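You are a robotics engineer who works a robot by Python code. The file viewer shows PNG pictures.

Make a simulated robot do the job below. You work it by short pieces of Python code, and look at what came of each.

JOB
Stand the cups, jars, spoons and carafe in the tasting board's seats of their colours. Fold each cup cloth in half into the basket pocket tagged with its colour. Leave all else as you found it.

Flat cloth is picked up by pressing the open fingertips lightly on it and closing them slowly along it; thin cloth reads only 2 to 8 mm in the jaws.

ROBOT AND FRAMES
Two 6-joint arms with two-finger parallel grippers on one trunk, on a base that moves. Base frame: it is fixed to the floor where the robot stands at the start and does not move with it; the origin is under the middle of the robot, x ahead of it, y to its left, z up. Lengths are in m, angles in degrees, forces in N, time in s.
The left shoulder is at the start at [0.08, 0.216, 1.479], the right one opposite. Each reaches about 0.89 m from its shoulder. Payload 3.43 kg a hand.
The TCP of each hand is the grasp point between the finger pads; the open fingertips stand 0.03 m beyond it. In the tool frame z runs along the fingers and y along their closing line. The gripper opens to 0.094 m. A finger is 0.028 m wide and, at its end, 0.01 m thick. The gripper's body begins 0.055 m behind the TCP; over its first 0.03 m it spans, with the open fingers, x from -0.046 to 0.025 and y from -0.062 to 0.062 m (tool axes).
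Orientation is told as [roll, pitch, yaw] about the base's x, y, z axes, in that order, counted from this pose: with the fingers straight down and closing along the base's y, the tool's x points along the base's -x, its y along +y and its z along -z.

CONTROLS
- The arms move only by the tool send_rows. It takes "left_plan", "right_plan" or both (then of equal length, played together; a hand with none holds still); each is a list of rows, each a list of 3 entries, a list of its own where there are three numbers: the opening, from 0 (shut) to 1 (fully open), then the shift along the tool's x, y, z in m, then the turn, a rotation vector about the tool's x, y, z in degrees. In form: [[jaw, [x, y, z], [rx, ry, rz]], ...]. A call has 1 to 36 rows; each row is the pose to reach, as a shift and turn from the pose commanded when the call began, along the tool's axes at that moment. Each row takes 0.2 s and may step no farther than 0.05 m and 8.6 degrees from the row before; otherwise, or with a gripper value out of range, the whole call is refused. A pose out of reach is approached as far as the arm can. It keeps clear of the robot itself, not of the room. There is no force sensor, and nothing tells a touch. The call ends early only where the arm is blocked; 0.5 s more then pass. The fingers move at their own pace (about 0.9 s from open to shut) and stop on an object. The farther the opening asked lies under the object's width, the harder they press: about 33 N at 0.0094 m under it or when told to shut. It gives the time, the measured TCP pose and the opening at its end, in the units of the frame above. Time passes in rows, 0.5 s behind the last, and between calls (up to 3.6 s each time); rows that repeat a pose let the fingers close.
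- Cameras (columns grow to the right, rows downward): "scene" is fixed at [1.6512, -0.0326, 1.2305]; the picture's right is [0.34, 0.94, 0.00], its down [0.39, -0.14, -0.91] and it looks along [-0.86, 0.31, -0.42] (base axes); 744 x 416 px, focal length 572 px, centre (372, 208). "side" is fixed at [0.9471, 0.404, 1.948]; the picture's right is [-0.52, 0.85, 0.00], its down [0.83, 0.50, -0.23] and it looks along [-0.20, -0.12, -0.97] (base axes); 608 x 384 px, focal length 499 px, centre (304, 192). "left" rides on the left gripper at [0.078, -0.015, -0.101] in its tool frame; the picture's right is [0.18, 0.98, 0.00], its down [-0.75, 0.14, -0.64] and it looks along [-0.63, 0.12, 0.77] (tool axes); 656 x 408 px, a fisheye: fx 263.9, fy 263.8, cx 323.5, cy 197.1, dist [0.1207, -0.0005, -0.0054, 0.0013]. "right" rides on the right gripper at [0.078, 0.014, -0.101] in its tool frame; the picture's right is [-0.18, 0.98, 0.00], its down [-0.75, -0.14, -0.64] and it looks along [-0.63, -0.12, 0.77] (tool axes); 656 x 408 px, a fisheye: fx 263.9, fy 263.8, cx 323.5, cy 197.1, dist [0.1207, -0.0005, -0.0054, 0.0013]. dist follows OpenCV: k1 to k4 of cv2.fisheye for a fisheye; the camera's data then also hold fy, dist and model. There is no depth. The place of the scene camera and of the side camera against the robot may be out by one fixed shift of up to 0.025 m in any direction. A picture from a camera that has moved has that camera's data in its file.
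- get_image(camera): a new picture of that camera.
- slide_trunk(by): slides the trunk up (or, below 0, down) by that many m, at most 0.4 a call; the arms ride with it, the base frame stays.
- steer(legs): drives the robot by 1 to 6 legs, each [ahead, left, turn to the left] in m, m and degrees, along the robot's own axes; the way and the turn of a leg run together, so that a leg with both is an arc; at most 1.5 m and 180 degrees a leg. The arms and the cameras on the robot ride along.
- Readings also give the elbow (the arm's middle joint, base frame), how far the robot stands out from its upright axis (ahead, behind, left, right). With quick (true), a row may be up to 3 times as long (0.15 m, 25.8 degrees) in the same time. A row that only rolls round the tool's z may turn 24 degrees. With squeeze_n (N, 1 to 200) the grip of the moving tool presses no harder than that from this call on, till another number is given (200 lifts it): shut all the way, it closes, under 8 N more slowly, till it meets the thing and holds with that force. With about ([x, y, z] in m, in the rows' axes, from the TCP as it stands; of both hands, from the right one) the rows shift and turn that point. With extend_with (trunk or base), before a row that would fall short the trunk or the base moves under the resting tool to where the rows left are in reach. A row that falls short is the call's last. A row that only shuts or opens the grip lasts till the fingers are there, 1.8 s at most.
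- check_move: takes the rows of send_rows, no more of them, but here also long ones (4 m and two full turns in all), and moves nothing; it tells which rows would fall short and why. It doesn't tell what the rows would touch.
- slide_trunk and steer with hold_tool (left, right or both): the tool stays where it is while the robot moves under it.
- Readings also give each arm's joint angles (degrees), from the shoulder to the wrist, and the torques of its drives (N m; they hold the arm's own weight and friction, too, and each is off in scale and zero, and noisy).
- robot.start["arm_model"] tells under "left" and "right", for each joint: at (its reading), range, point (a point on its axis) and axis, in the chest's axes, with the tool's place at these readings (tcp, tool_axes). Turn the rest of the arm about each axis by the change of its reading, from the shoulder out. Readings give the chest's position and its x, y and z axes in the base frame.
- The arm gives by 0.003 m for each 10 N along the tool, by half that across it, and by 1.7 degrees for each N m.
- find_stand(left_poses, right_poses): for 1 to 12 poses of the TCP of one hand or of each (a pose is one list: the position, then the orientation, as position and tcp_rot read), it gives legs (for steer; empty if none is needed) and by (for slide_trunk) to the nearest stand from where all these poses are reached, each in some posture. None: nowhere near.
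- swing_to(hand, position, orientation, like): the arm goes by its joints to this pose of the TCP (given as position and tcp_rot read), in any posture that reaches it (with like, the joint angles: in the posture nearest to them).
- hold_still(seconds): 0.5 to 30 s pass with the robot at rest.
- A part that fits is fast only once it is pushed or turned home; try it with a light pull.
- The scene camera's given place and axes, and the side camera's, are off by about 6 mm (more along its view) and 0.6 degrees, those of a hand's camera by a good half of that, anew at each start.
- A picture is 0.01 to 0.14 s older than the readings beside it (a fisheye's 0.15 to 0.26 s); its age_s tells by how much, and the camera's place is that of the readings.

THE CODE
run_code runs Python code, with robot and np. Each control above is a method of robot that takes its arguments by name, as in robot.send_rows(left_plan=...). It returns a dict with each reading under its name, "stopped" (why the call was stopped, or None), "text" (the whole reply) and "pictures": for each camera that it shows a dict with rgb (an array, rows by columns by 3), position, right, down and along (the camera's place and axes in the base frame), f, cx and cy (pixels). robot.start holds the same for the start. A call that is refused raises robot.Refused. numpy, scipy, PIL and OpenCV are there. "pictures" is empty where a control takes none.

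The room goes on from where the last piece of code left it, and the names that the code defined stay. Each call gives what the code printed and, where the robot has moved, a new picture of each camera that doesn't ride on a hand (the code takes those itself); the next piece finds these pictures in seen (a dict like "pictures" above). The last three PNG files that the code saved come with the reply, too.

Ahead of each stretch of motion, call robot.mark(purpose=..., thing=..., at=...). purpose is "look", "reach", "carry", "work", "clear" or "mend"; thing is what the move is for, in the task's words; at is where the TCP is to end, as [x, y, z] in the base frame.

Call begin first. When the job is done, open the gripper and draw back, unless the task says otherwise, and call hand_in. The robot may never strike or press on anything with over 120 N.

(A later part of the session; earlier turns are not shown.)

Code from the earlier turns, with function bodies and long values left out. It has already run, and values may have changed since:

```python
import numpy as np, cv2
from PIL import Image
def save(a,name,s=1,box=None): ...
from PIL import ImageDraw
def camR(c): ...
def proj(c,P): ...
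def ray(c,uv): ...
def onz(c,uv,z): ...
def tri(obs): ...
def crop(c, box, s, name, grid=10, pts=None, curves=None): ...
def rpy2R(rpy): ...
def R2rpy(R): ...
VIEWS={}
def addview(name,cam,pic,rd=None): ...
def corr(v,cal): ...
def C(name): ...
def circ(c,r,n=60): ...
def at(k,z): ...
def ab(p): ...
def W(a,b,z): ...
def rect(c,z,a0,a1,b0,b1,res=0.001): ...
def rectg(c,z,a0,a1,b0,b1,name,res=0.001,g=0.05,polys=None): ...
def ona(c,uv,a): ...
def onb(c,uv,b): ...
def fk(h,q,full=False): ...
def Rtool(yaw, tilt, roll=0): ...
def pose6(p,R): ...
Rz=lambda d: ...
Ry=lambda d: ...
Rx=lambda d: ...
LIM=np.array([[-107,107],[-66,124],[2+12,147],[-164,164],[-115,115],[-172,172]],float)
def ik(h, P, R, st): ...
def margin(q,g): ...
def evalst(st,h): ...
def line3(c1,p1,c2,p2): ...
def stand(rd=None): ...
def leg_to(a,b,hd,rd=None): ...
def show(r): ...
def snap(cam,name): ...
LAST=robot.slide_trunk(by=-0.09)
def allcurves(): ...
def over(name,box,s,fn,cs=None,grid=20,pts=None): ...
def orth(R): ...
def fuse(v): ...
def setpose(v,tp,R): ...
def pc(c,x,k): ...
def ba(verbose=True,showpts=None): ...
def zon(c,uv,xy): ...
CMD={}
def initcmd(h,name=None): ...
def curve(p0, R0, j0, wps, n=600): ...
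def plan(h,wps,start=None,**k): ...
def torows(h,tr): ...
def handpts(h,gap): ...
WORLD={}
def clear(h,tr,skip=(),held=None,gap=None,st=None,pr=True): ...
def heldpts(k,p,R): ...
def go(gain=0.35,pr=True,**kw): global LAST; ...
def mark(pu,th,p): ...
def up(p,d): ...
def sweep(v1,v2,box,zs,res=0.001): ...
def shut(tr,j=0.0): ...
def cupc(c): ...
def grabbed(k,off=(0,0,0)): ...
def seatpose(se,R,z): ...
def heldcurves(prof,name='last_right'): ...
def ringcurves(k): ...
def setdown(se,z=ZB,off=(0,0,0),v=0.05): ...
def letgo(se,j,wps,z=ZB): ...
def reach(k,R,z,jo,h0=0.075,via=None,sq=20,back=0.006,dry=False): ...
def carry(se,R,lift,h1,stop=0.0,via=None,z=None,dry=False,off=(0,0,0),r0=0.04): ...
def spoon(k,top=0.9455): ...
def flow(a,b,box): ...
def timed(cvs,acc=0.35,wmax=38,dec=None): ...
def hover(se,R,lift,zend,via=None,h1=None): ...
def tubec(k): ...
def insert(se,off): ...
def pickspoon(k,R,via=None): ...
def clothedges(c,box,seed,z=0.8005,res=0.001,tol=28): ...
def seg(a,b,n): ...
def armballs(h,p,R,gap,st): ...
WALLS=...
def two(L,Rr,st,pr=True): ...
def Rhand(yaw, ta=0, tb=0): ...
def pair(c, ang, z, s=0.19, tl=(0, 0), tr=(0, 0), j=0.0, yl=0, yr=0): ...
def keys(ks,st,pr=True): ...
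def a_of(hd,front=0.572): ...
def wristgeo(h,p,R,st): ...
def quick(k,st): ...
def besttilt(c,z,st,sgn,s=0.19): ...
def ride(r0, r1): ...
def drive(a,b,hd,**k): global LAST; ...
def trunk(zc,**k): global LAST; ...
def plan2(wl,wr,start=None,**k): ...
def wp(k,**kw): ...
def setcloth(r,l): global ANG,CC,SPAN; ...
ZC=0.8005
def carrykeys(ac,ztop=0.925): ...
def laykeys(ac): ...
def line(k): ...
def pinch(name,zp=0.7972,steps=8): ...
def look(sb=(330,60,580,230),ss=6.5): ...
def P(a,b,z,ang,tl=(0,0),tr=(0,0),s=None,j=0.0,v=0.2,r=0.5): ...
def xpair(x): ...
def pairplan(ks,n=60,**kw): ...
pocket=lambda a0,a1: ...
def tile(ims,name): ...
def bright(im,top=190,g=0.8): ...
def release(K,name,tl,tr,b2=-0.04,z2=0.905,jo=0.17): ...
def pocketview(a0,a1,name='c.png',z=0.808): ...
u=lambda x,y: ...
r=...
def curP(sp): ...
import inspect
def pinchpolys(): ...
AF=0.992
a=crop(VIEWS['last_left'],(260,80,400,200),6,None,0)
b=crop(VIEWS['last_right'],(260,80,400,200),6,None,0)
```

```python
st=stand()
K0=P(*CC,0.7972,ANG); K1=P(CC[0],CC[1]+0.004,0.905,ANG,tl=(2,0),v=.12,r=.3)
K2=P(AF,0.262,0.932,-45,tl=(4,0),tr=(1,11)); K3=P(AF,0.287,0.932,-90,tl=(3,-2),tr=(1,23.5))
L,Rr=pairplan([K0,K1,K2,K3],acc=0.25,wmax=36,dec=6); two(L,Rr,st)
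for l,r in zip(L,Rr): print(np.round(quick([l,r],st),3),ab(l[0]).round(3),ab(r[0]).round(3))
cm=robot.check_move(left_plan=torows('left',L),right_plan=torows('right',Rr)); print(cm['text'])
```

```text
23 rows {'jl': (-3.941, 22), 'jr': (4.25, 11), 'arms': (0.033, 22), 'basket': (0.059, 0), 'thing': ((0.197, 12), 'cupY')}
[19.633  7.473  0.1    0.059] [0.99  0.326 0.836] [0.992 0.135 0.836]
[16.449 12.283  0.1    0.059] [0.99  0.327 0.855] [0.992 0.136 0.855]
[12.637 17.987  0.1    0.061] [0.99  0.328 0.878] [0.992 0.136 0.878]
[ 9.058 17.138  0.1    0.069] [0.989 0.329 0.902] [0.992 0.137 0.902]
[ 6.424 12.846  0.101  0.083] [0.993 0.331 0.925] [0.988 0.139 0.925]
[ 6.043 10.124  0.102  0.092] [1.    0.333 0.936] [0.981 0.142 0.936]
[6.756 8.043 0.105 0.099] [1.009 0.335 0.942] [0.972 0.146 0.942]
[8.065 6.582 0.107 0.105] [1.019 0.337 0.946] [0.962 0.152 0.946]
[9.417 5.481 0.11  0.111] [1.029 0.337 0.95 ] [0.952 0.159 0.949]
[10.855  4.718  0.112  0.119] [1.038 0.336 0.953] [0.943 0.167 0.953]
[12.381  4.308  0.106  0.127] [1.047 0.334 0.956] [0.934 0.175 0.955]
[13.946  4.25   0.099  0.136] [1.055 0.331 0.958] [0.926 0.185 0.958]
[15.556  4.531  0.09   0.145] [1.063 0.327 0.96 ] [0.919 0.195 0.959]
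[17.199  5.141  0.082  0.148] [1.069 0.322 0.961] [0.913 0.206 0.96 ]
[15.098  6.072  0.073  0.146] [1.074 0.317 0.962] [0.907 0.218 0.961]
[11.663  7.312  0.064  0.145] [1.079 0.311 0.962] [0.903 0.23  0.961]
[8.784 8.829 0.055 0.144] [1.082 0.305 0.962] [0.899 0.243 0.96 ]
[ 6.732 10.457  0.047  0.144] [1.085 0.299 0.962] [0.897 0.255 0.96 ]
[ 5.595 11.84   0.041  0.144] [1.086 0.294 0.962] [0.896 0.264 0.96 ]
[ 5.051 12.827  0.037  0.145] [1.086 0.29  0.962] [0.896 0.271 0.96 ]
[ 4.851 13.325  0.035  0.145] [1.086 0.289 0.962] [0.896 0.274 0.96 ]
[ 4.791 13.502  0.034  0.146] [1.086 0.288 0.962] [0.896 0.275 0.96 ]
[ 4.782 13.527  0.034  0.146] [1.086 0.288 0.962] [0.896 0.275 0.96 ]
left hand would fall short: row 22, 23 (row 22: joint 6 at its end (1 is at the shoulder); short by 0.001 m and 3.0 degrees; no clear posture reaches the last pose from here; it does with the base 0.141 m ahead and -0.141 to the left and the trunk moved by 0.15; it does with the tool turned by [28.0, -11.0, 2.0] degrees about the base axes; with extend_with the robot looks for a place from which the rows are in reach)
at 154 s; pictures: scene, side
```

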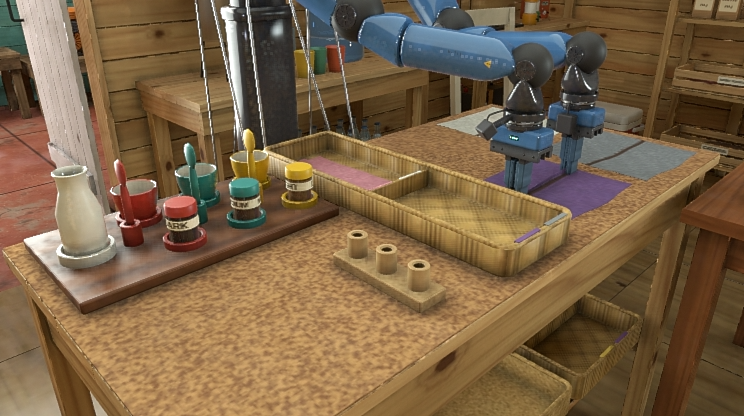

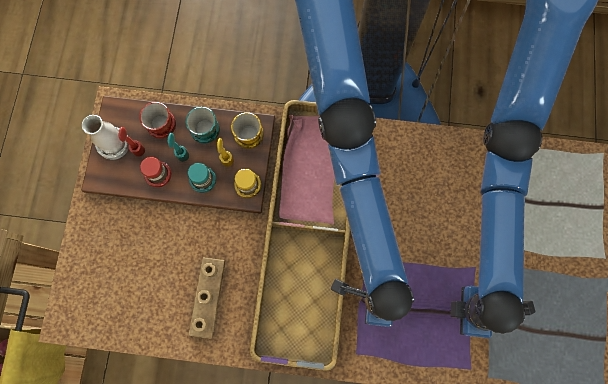

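```python
print(LIM)
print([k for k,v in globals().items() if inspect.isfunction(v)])
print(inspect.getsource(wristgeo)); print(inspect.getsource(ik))
print(WALLS)
for l,r in list(zip(L,Rr))[-6:]: print(ik('left',l[0],l[1],st)[0].round(1),ik('right',r[0],r[1],st)[0].round(1))
```

```text
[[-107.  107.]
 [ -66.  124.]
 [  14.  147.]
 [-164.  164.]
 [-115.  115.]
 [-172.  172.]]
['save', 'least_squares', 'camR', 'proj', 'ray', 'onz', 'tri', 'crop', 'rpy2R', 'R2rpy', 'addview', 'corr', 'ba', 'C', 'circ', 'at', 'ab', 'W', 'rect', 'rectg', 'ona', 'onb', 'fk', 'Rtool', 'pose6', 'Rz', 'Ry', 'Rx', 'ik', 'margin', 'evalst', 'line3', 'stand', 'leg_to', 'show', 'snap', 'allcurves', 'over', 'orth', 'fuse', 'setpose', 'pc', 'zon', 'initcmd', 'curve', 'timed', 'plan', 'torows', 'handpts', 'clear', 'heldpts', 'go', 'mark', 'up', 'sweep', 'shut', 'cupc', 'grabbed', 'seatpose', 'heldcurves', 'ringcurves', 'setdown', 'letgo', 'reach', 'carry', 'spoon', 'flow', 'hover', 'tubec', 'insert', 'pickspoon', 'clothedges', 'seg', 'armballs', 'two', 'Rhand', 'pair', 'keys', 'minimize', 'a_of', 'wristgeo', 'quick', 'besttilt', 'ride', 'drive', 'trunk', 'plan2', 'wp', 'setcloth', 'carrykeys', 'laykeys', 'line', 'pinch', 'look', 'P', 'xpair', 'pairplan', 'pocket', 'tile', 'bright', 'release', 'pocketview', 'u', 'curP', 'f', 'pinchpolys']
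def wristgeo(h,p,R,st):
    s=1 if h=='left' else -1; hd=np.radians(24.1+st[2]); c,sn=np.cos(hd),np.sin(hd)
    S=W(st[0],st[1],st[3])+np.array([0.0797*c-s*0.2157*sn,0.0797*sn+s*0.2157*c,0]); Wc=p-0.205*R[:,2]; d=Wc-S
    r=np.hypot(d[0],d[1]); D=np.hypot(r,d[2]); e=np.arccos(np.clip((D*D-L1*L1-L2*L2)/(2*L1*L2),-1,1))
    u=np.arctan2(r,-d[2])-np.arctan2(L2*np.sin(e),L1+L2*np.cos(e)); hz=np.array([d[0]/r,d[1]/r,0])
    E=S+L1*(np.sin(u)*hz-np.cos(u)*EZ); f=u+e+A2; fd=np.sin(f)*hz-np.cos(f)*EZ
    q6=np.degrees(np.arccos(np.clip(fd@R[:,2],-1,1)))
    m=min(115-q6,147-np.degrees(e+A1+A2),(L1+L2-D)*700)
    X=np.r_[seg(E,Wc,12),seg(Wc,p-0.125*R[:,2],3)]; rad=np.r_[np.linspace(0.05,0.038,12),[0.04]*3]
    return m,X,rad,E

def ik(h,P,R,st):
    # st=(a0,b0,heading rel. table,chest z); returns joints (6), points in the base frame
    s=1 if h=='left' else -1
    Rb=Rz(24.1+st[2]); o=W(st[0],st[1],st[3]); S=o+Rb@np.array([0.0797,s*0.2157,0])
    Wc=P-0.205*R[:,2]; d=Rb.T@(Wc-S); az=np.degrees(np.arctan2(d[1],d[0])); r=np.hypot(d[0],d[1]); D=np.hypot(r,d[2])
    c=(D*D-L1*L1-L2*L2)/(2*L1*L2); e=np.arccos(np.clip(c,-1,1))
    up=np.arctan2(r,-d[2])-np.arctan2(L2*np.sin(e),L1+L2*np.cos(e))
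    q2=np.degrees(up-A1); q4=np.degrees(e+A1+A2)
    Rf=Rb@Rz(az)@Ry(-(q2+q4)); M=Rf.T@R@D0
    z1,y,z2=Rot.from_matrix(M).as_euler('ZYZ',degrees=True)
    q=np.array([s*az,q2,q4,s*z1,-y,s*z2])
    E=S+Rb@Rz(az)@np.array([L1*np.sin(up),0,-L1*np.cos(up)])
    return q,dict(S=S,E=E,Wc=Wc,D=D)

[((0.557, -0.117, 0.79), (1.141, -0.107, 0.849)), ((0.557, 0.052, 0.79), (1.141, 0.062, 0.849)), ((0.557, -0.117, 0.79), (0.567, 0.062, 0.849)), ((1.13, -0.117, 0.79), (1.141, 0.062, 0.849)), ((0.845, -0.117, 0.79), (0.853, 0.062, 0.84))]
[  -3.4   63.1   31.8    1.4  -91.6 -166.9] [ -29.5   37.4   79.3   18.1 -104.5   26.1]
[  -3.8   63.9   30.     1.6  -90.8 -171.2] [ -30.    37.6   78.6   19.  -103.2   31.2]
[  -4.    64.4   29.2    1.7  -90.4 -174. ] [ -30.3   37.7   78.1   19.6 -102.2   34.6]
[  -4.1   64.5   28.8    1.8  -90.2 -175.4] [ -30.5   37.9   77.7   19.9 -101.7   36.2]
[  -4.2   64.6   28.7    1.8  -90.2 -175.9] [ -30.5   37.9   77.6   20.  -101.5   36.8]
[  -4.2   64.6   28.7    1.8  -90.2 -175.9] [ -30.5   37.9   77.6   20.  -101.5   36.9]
at 154 s; pictures: none, as the robot has not moved
```

```python
def P(a,b,z,ang,tl=(0,0),tr=(0,0),s=None,j=0.0,v=0.2,r=0.5,yl=0): return dict(x=np.array([a,b,z,ang,*tl,*tr,s or SPAN,j,yl],float),v=v,r=r)
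def xpair(x): return pair(x[:2],x[3],x[2],x[8],x[4:6],x[6:8],x[9],yl=x[10])
K0=P(*CC,0.7972,ANG); K1=P(CC[0],CC[1]+0.004,0.905,ANG,tl=(2,0),v=.12,r=.3)
K2=P(AF,0.258,0.932,-45,tl=(4,0),tr=(2,11),yl=2); K3=P(AF,0.277,0.932,-90,tl=(4,-2),tr=(1,22.5),yl=7)
L,Rr=pairplan([K0,K1,K2,K3],acc=0.25,wmax=36,dec=6); two(L,Rr,st)
cm=robot.check_move(left_plan=torows('left',L),right_plan=torows('right',Rr)); print(cm['text'])
for b0 in(-0.06,-0.07,-0.08):
    s2=(0.34,b0,0,1.3075); db=b0-st[1]
    Ka=P(AF,0.277+db,0.932,-90,tl=(4,-2),tr=(1,22.5),yl=7)
    K4=P(AF,0.04,0.925,-90,tl=(5,-3),tr=(2,20),yl=4,v=.12); K5=P(AF,-0.048,0.866,-90,tl=(13,-3),tr=(3,15),v=.09,r=.35); K6=P(AF,-0.068,0.816,-90,tl=(18,-10),tr=(8,7.5),v=.05)
    L2_,R2_=pairplan([Ka,K4,K5,K6],acc=0.2,dec=6); print(b0,0.277+db); two(L2_,R2_,s2)
    print(np.array([quick([l,r],s2) for l,r in zip(L2_,R2_)]).round(3).T)
```

```text
23 rows {'jl': (3.965, 22), 'jr': (4.226, 11), 'arms': (0.029, 22), 'basket': (0.059, 0), 'thing': ((0.193, 13), 'cupY')}
every row is in reach
-0.06 0.09078498876096538
17 rows {'jl': (2.531, 16), 'jr': (7.931, 4), 'arms': (0.027, 0), 'basket': (0.018, 16), 'thing': ((0.04, 15), 'spY')}
[[1.0189e+01 9.6600e+00 9.0280e+00 8.7720e+00 8.4680e+00 7.9700e+00
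  7.1830e+00 6.0930e+00 5.1160e+00 4.5550e+00 4.1800e+00 4.0540e+00
  3.8140e+00 3.3640e+00 2.8310e+00 2.6000e+00 2.5310e+00]
 [1.1126e+01 9.9050e+00 8.6030e+00 8.0870e+00 7.9310e+00 8.0020e+00
  8.2390e+00 8.6450e+00 9.3240e+00 1.0021e+01 1.0975e+01 1.2273e+01
  1.3693e+01 1.5157e+01 1.6400e+01 1.6860e+01 1.6991e+01]
 [2.8000e-02 3.0000e-02 3.4000e-02 3.6000e-02 3.6000e-02 3.6000e-02
  3.6000e-02 3.6000e-02 3.5000e-02 3.5000e-02 3.4000e-02 3.4000e-02
  3.4000e-02 3.4000e-02 3.4000e-02 3.4000e-02 3.4000e-02]
 [7.7000e-02 7.5000e-02 7.2000e-02 6.5000e-02 6.0000e-02 6.0000e-02
  5.8000e-02 5.0000e-02 4.3000e-02 3.8000e-02 3.4000e-02 3.0000e-02
  2.4000e-02 1.8000e-02 1.5000e-02 1.4000e-02 1.4000e-02]]
-0.07 0.08078498876096538
16 rows {'jl': (4.089, 0), 'jr': (8.633, 4), 'arms': (0.027, 0), 'basket': (0.018, 15), 'thing': ((0.038, 14), 'spY')}
[[1.0253e+01 9.8590e+00 9.8010e+00 9.7910e+00 9.5690e+00 9.0390e+00
  8.1370e+00 7.1520e+00 6.5480e+00 6.1370e+00 5.9670e+00 5.7380e+00
  5.2780e+00 4.7000e+00 4.4430e+00 4.3650e+00]
 [1.1100e+01 9.8490e+00 8.9470e+00 8.6610e+00 8.6330e+00 8.7950e+00
  9.0970e+00 9.7020e+00 1.0377e+01 1.1264e+01 1.2525e+01 1.3945e+01
  1.5439e+01 1.6751e+01 1.7244e+01 1.7386e+01]
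 [2.8000e-02 3.0000e-02 3.2000e-02 3.3000e-02 3.4000e-02 3.4000e-02
  3.3000e-02 3.3000e-02 3.3000e-02 3.2000e-02 3.2000e-02 3.2000e-02
  3.1000e-02 3.1000e-02 3.1000e-02 3.1000e-02]
 [7.6000e-02 7.4000e-02 6.9000e-02 6.2000e-02 5.9000e-02 5.8000e-02
  5.2000e-02 4.4000e-02 3.9000e-02 3.5000e-02 3.1000e-02 2.4000e-02
  1.9000e-02 1.5000e-02 1.4000e-02 1.4000e-02]]
-0.08 0.0707849887609654
16 rows {'jl': (3.658, 1), 'jr': (9.341, 3), 'arms': (0.027, 0), 'basket': (0.018, 15), 'thing': ((0.037, 15), 'spY')}
[[1.0378e+01 1.0361e+01 1.0720e+01 1.0893e+01 1.0779e+01 1.0313e+01
  9.5180e+00 8.7170e+00 8.2350e+00 7.8940e+00 7.7430e+00 7.4770e+00
  6.9900e+00 6.4230e+00 6.1740e+00 6.1020e+00]
 [1.1146e+01 1.0085e+01 9.5180e+00 9.3410e+00 9.3580e+00 9.5190e+00
  9.8340e+00 1.0438e+01 1.1084e+01 1.1978e+01 1.3224e+01 1.4584e+01
  1.6013e+01 1.7219e+01 1.7675e+01 1.7800e+01]
 [2.7000e-02 2.8000e-02 3.0000e-02 3.1000e-02 3.1000e-02 3.1000e-02
  3.1000e-02 3.1000e-02 3.0000e-02 3.0000e-02 3.0000e-02 2.9000e-02
  2.9000e-02 2.9000e-02 2.9000e-02 2.9000e-02]
 [7.6000e-02 7.4000e-02 6.6000e-02 6.1000e-02 5.9000e-02 5.6000e-02
  5.1000e-02 4.3000e-02 3.8000e-02 3.4000e-02 3.0000e-02 2.4000e-02
  1.8000e-02 1.5000e-02 1.4000e-02 1.4000e-02]]
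at 154 s; pictures: scene, side
```

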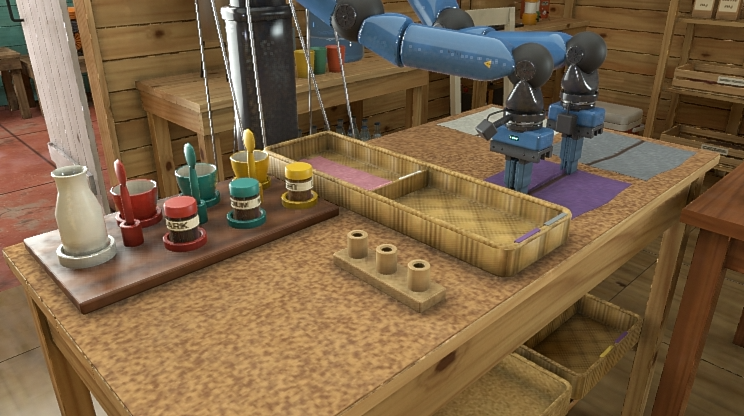

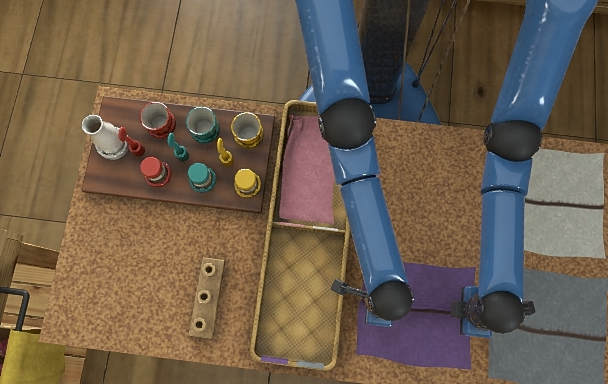

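```python
mark('carry','purple cup cloth',Rr[-1][0]); go(left=L,right=Rr); look((420,40,700,260),5.5)
```

```text
left at [1.0834 0.2784 0.961 ] err mm [-2.3  0.4 -0.9] deg [0.07 0.06 0.33] gap 0.002 chest z 1.3063 stopped None
right at [0.8964 0.2647 0.9595] err mm [ 0.6 -0.8 -0.2] deg [ 0.16 -0.02  0.25] gap 0.0019 chest z 1.3063 stopped None
at 160 s; pictures: scene, side, a.png, b.png, c.png
```

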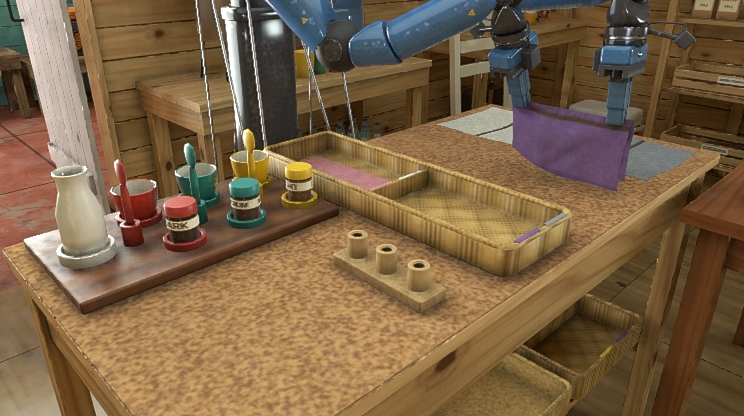

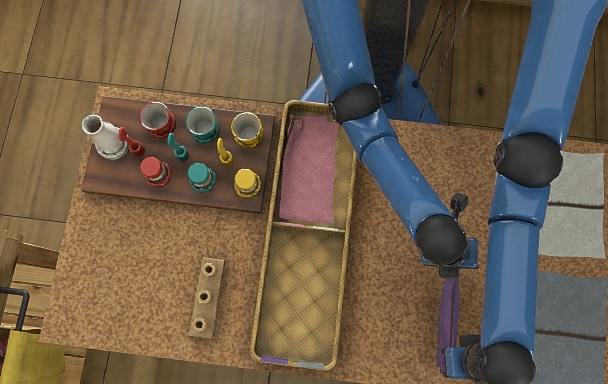

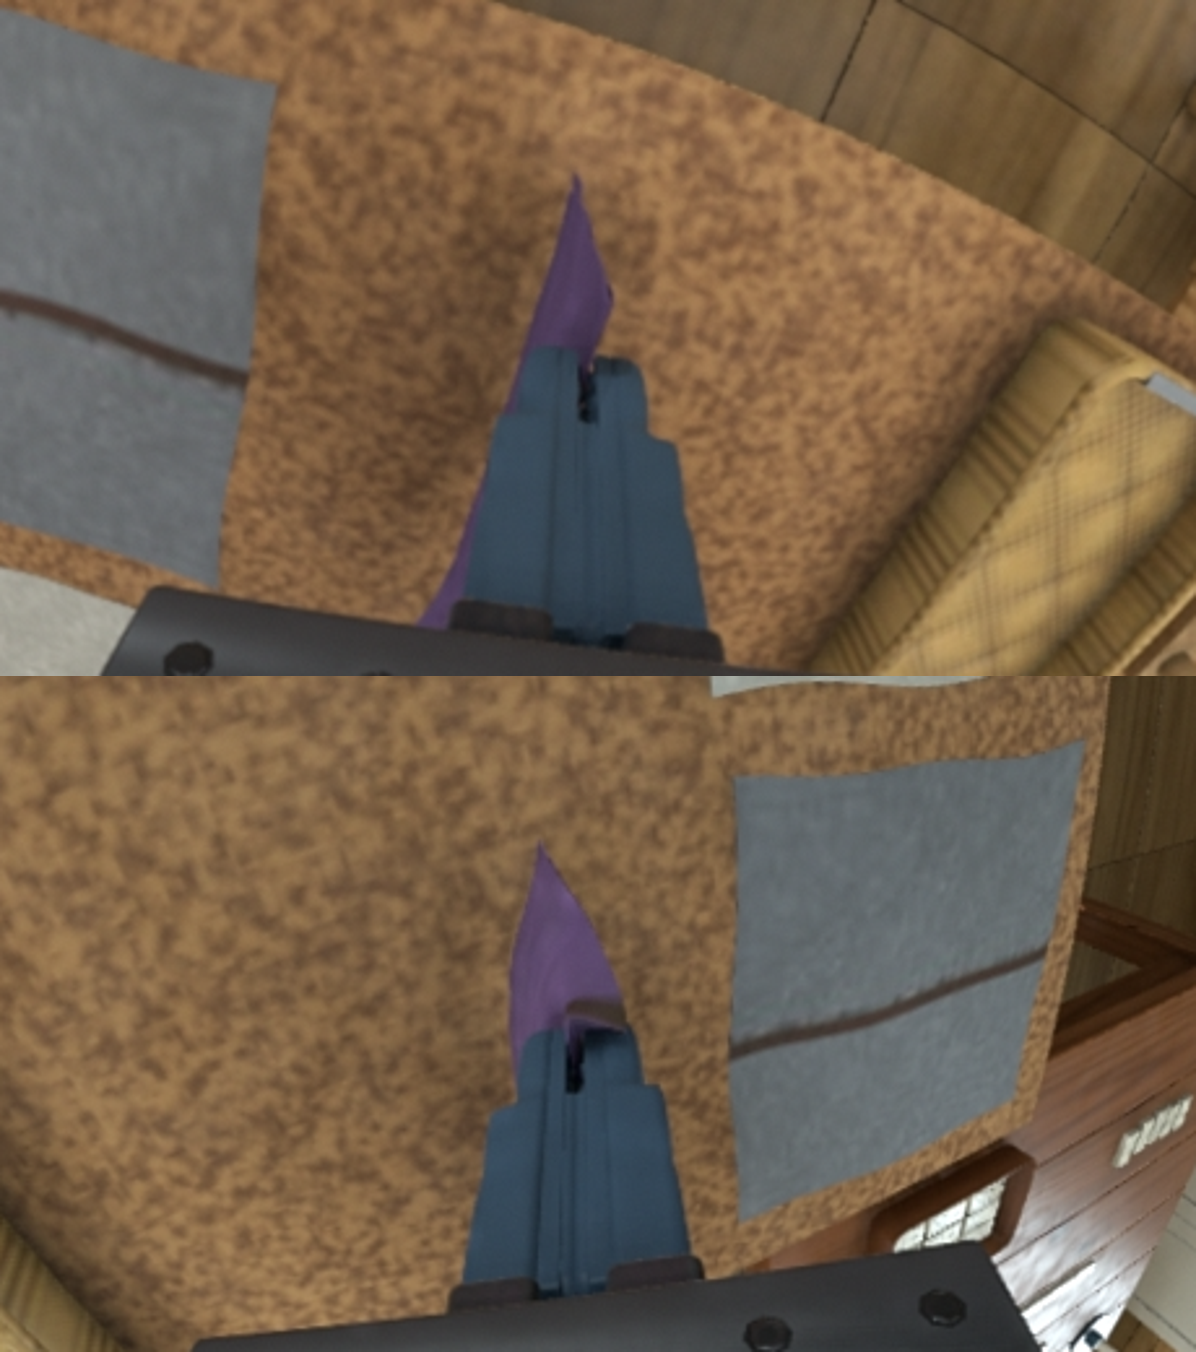

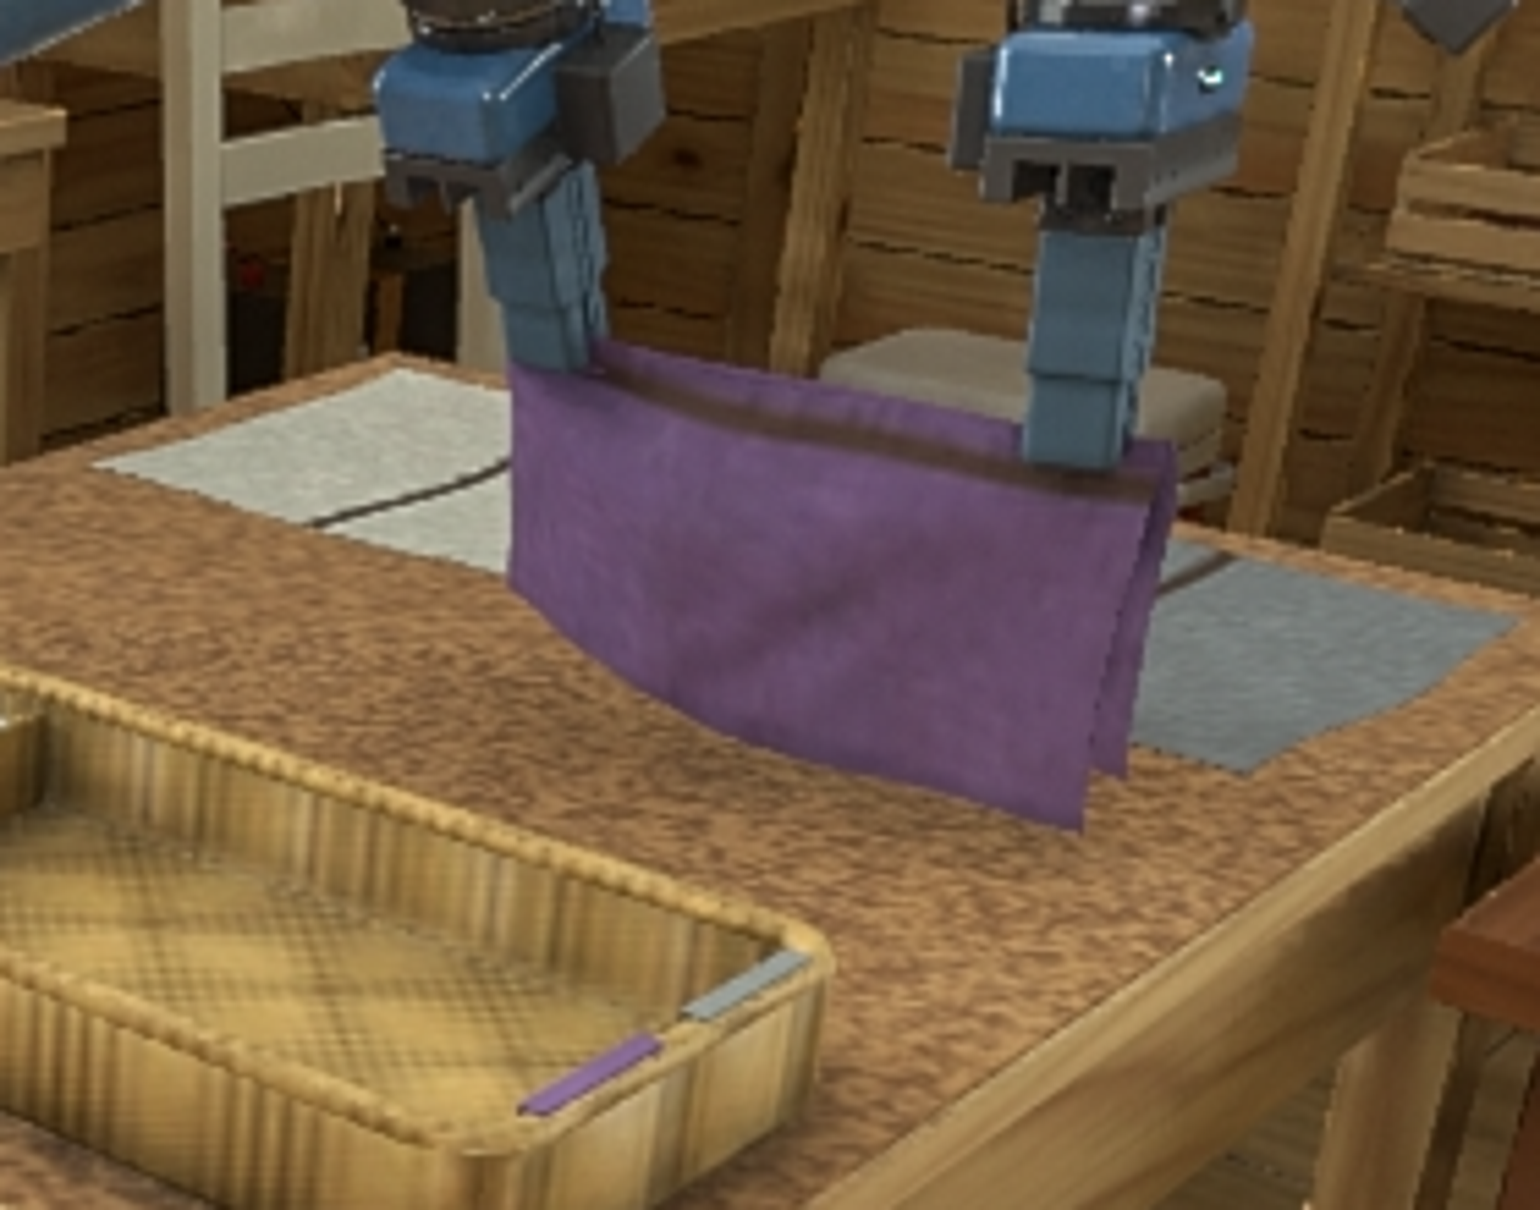

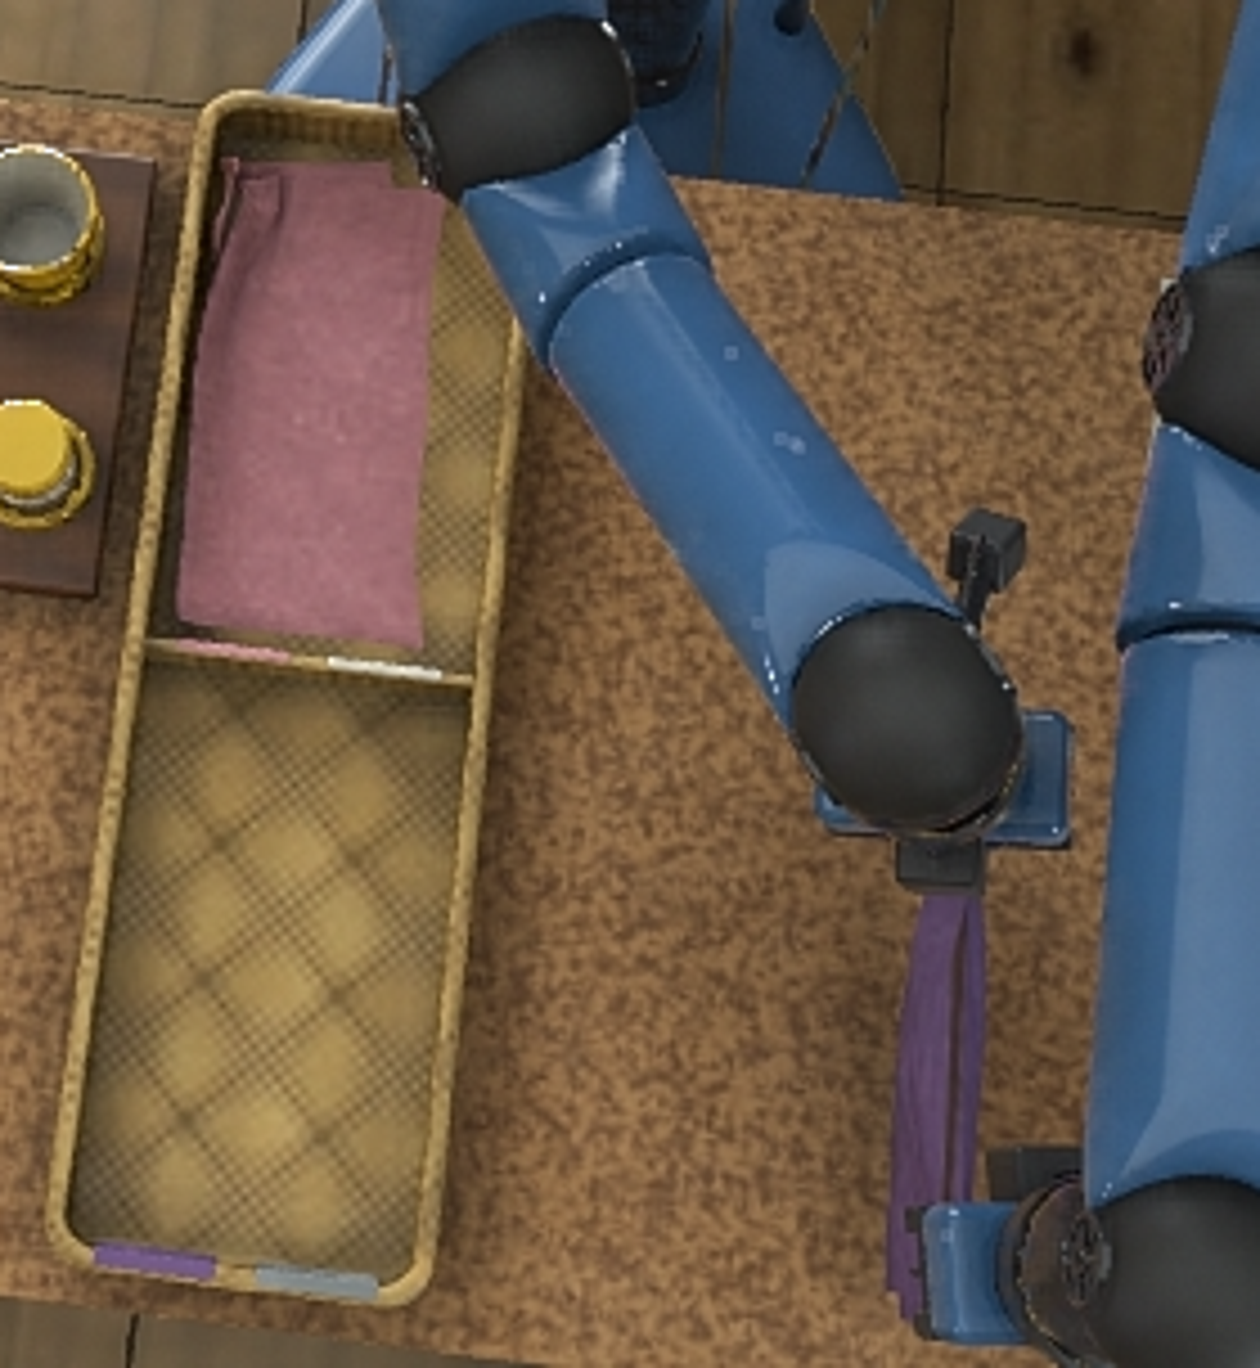

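```python
st=stand(); mark('carry','purple cup cloth',CMD['right'][0]+W(0,-0.07-st[1],0)); drive(0.339,-0.07,0)
for h in('left','right'): print(h,ab(CMD[h][0]+0.03*CMD[h][1][:,2]).round(4))
look((380,40,660,280),5.5)
```

```text
leg [ 0.    -0.197 -0.112] t 2.6000000000000227 stand [ 0.3388 -0.074  -0.1265  1.3049] None
left [1.0865 0.0754 0.9318]
right [0.897  0.0746 0.9324]
at 163 s; pictures: scene, side, a.png, b.png, c.png
```

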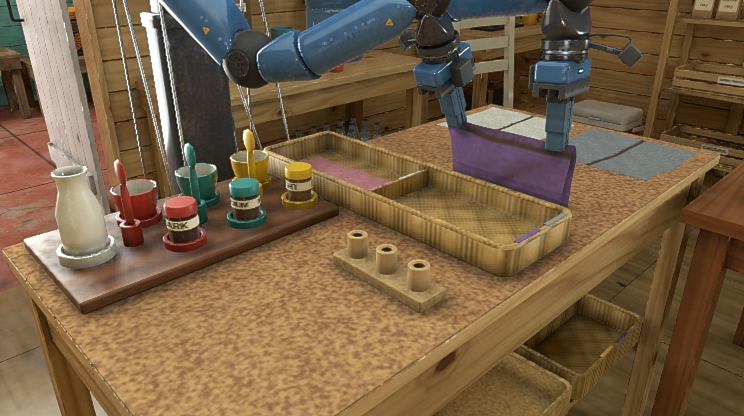

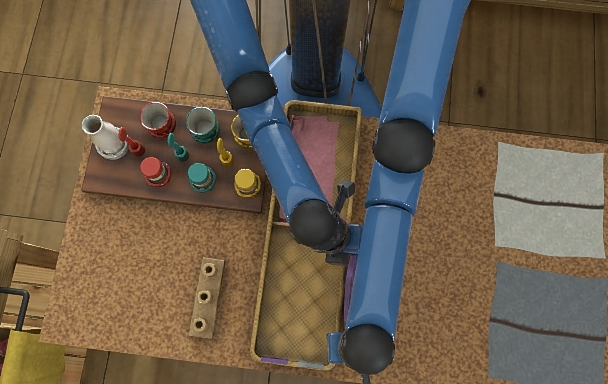

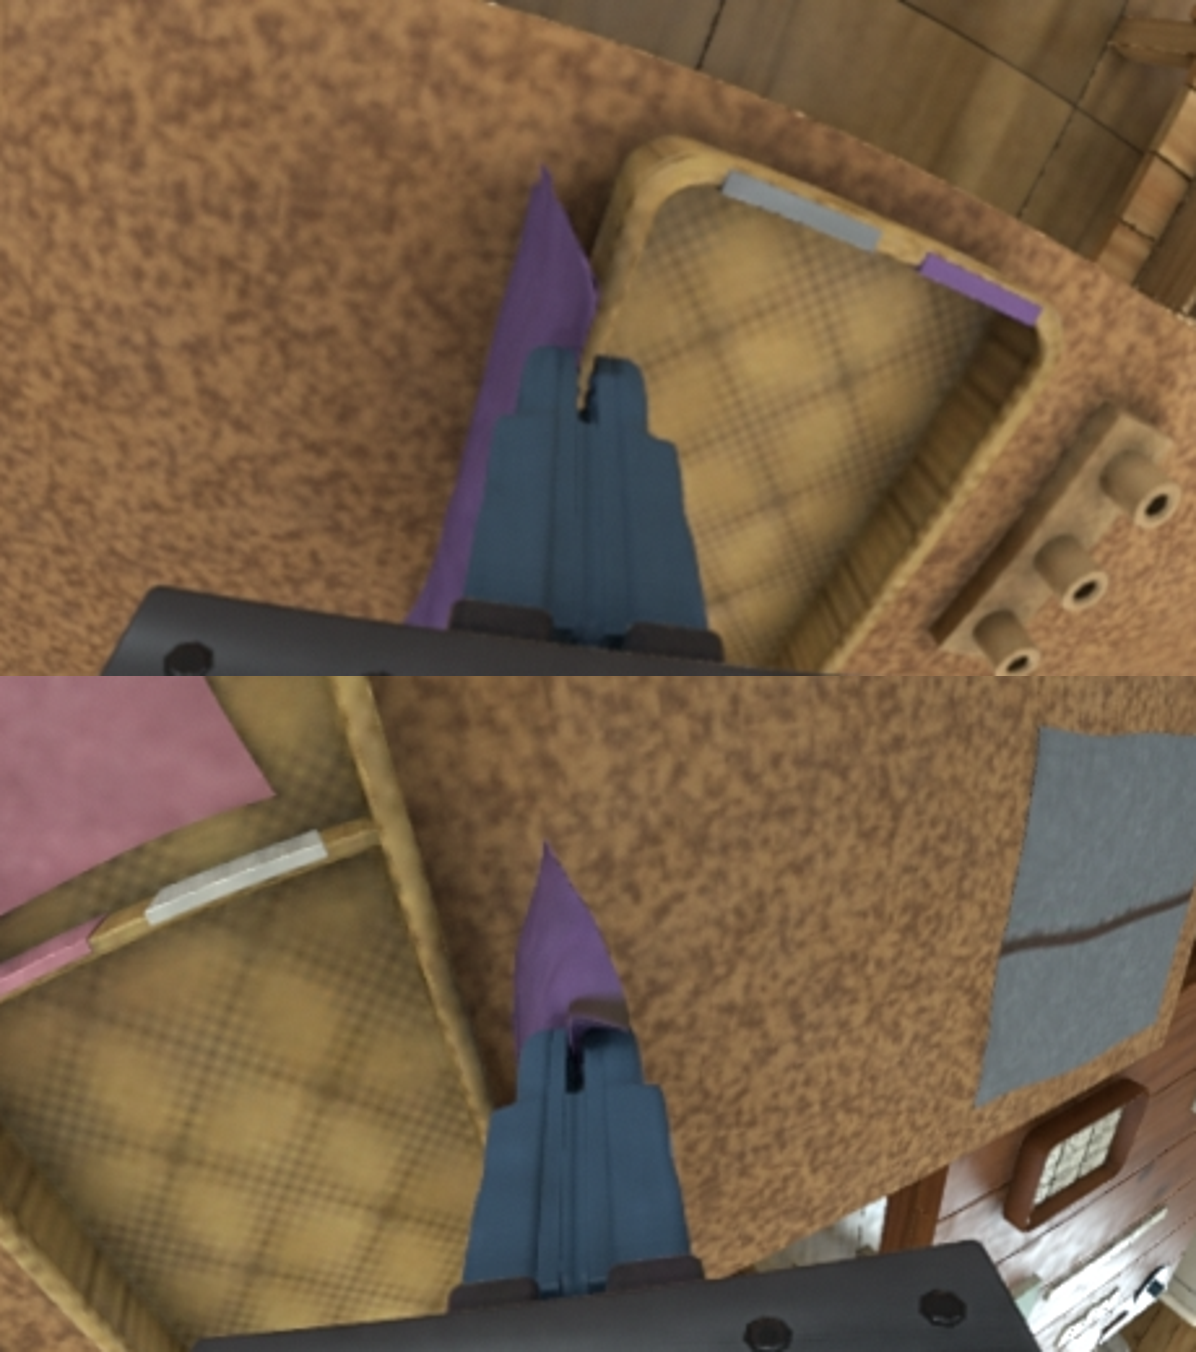

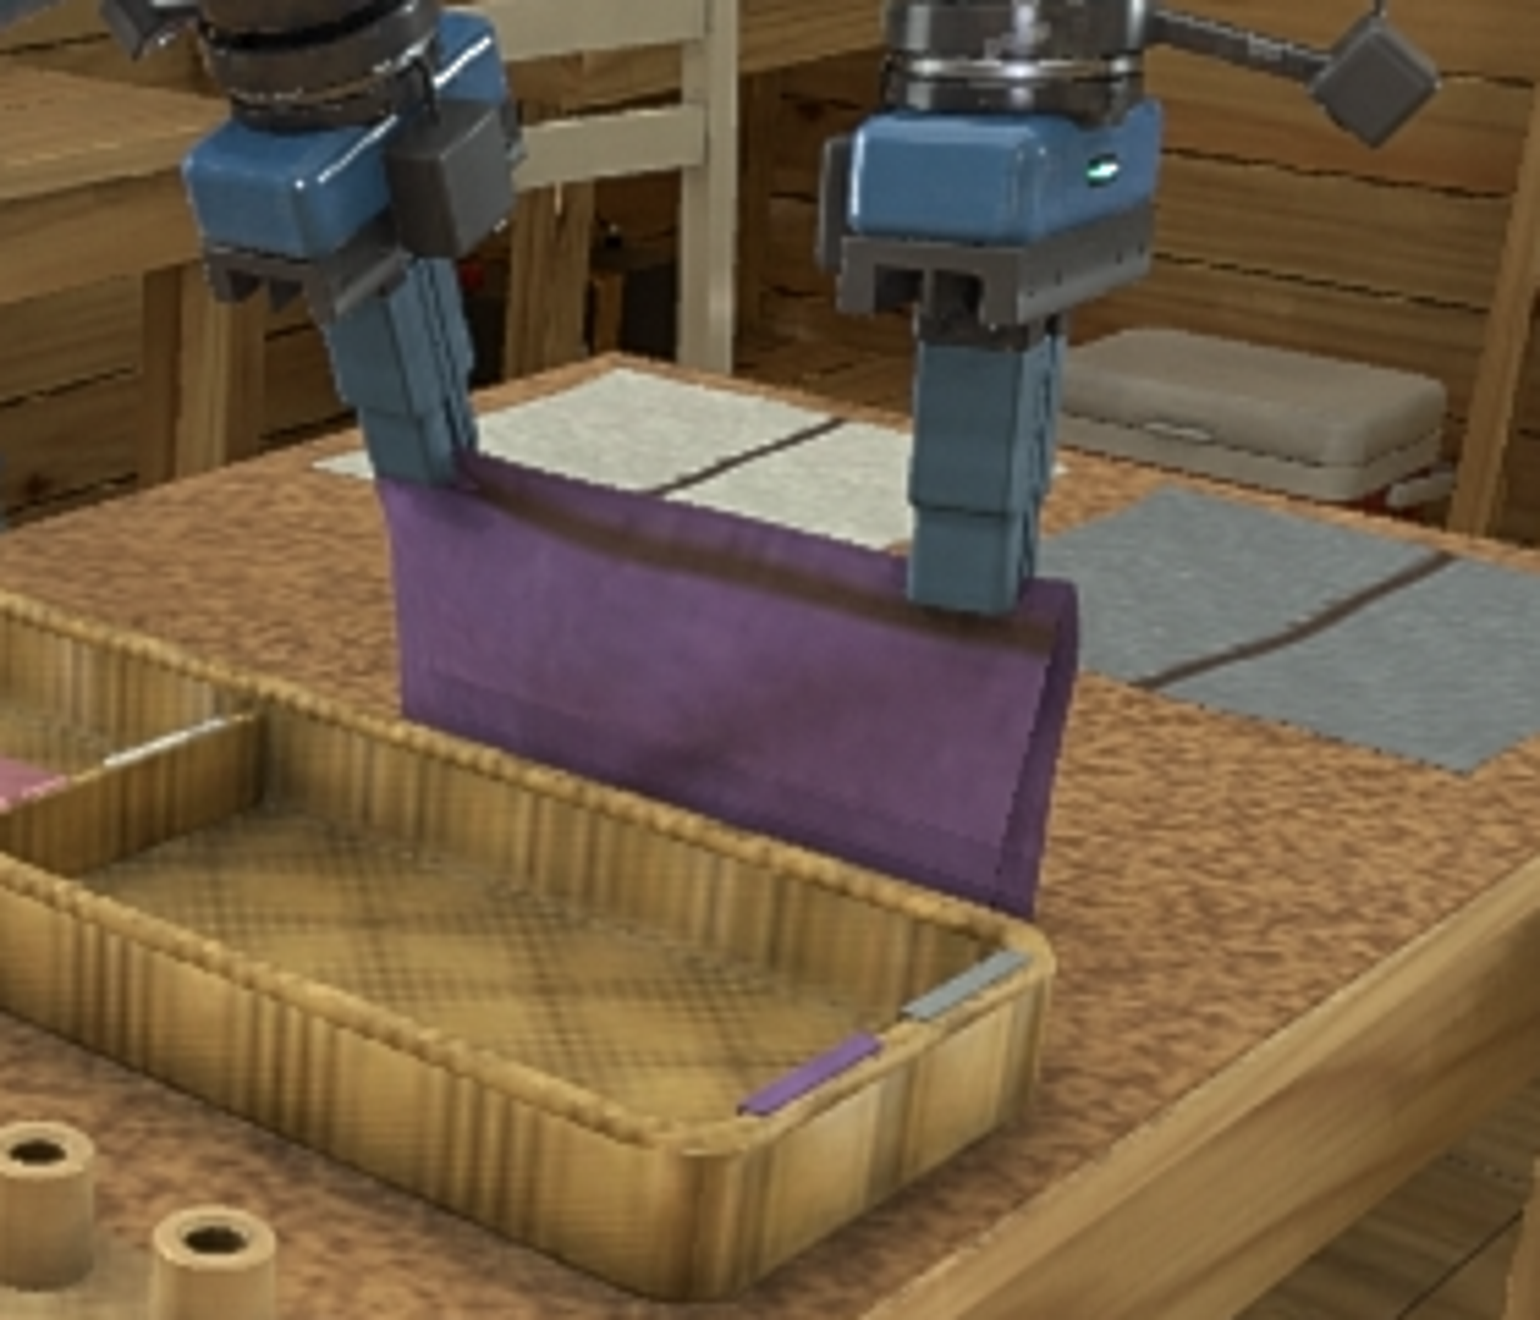

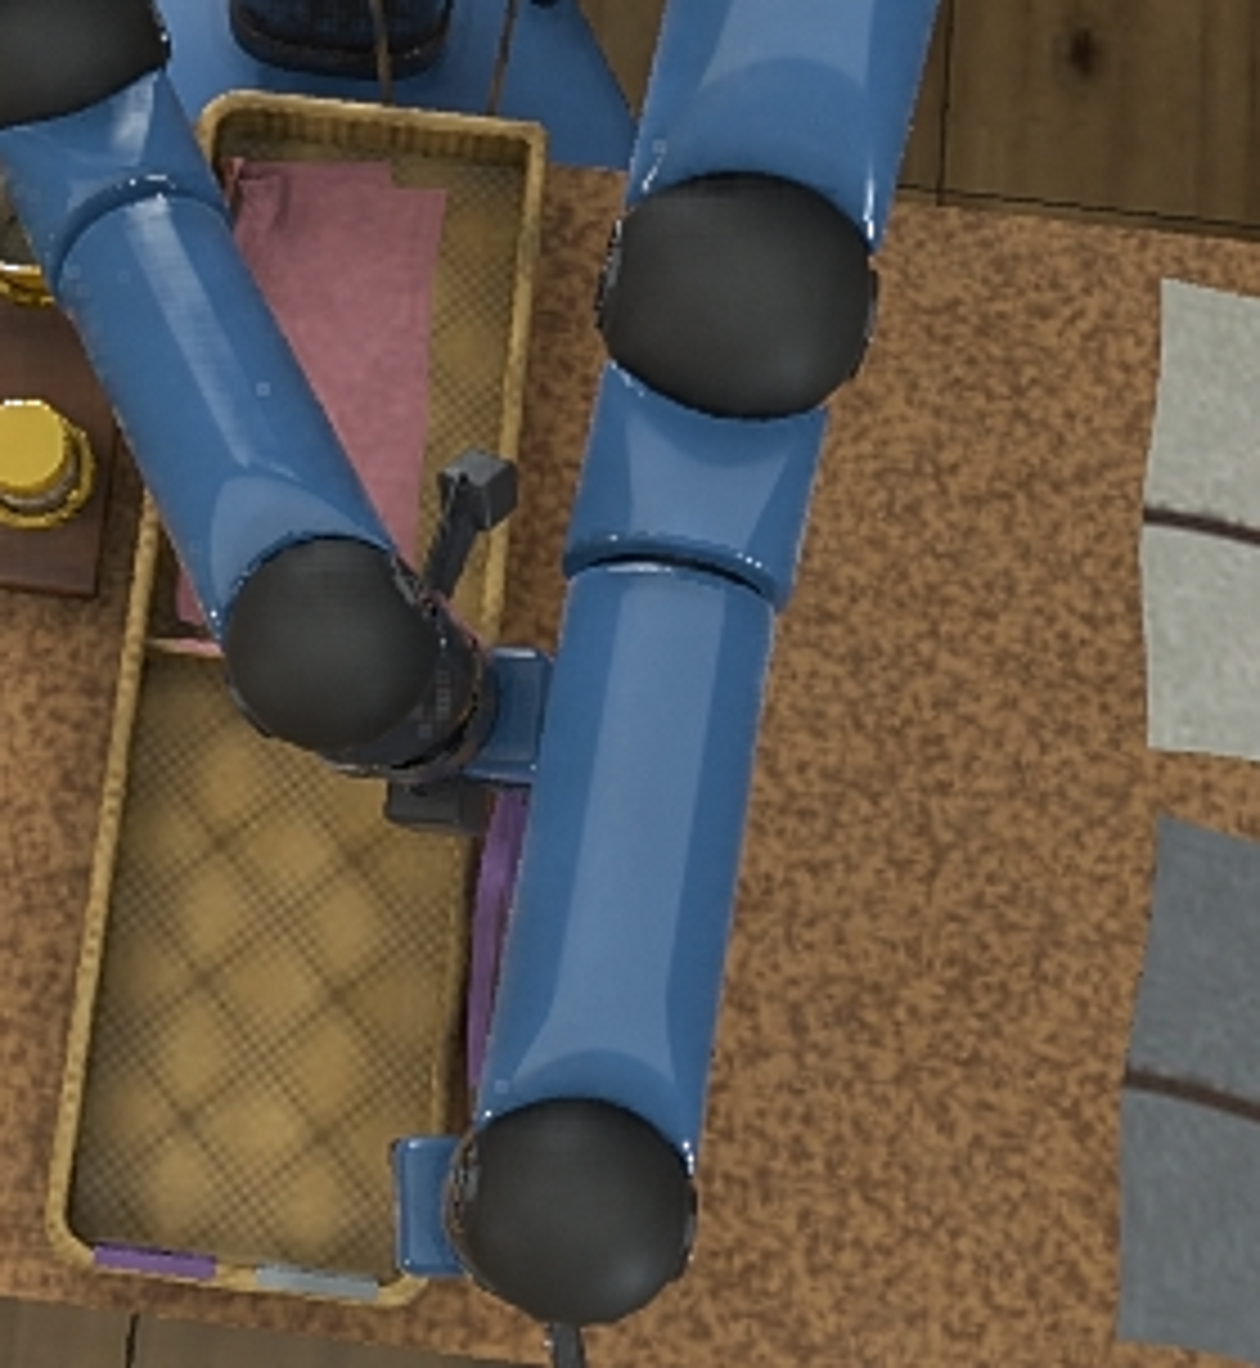

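```python
st=stand()
Ka=P(AF,0.075,0.932,-90,tl=(4,-2),tr=(1,22.5),yl=7)
K4=P(AF,0.035,0.925,-90,tl=(5,-3),tr=(2,20),yl=4,v=.12); K5=P(AF,-0.046,0.868,-90,tl=(12,-3),tr=(3,15),v=.09,r=.35); K6=P(AF,-0.066,0.816,-90,tl=(17,-10),tr=(8,7.5),v=.05)
L,Rr=pairplan([Ka,K4,K5,K6],acc=0.2,dec=6); two(L,Rr,st)
cm=robot.check_move(left_plan=torows('left',L),right_plan=torows('right',Rr)); print(cm['text'])
q,g=ik('right',Rr[-1][0],Rr[-1][1],st); print(ab(g['E']),ab(g['Wc']),WORLD['spY'],ab(WORLD['spY'][0]))
q,g=ik('right',CMD['right'][0],CMD['right'][1],st); print(ab(g['E']),ab(np.array(LAST['right_elbow'])))
print(np.array([quick([l,r],st) for l,r in zip(L,Rr)]).round(3).T)
```

```text
16 rows {'jl': (3.691, 15), 'jr': (8.423, 3), 'arms': (0.027, 0), 'basket': (0.02, 15), 'thing': ((0.038, 15), 'spY')}
every row is in reach
[ 0.57625147 -0.22130603  0.98389701] [ 0.8638189  -0.09667366  1.0467221 ] (array([0.74625906, 0.07971871, 0.814     ]), [(0.006, 0, 0.09), (0.007, 0.09, 0.133)]) [ 0.71376235 -0.23195034  0.814     ]
[ 0.63321142 -0.16574531  1.03831293] [ 0.6304227  -0.16390796  1.0426    ]
[[1.0059e+01 9.6740e+00 9.4680e+00 9.2870e+00 8.8900e+00 8.1950e+00
  7.1670e+00 6.2480e+00 5.7370e+00 5.4080e+00 5.2830e+00 5.0290e+00
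  4.5620e+00 4.0020e+00 3.7620e+00 3.6910e+00]
 [1.0779e+01 9.5580e+00 8.6810e+00 8.4230e+00 8.4320e+00 8.6320e+00
  8.9990e+00 9.6690e+00 1.0378e+01 1.1343e+01 1.2641e+01 1.4037e+01
  1.5488e+01 1.6747e+01 1.7209e+01 1.7339e+01]
 [2.8000e-02 3.0000e-02 3.2000e-02 3.4000e-02 3.4000e-02 3.3000e-02
  3.3000e-02 3.3000e-02 3.2000e-02 3.2000e-02 3.2000e-02 3.2000e-02
  3.1000e-02 3.1000e-02 3.1000e-02 3.1000e-02]
 [7.6000e-02 7.5000e-02 6.9000e-02 6.3000e-02 6.1000e-02 5.6000e-02
  5.1000e-02 4.4000e-02 3.9000e-02 3.4000e-02 3.0000e-02 2.6000e-02
  2.0000e-02 1.7000e-02 1.6000e-02 1.6000e-02]]
at 163 s; pictures: scene, side
```

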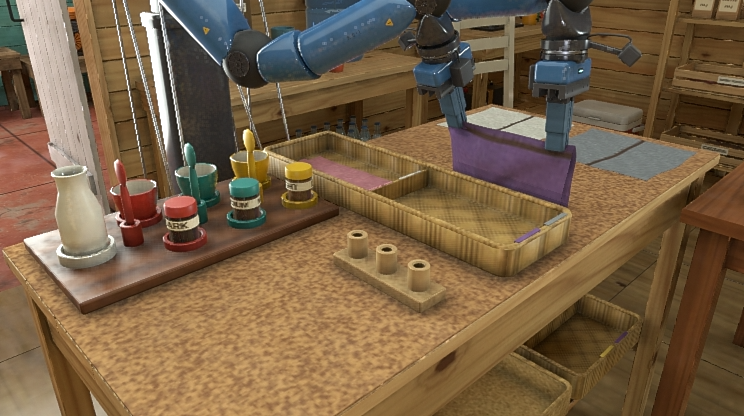

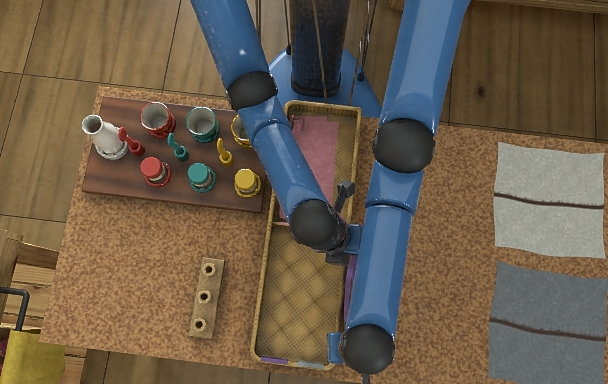

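```python
X,rad,q,g=armballs('right',CMD['right'][0],CMD['right'][1],0,st)
X2,rad2,q2,g2=armballs('right',Rr[-1][0],Rr[-1][1],0,st)
def balls(v,box,s,sets,name):
    c=C(v); im=Image.fromarray(VIEWS[v]['rgb']).crop(box).resize((int((box[2]-box[0])*s),int((box[3]-box[1])*s)),Image.BICUBIC); d=ImageDraw.Draw(im)
    for X,rad,col in sets:
        for x,r in zip(X,rad):
            if r>0:
                u=np.ravel(proj(c,x)); rr=r*VIEWS[v]['f']/((x-np.array(VIEWS[v]['position']))@np.array(VIEWS[v]['along']))*s; u=(u+0.5-np.array(box[:2]))*s
                d.ellipse([u[0]-rr,u[1]-rr,u[0]+rr,u[1]+rr],outline=col)
    im.save(name)
balls('s',(150,0,480,230),4.5,[(X[9:28],rad[9:28],(255,0,0)),(X2[9:28],rad2[9:28],(0,255,0))],'a.png')
balls('sd',(150,30,420,290),4,[(X[9:28],rad[9:28],(255,0,0)),(X2[9:28],rad2[9:28],(0,255,0))],'b.png')
```

```text
at 163 s; pictures: a.png, b.png
```

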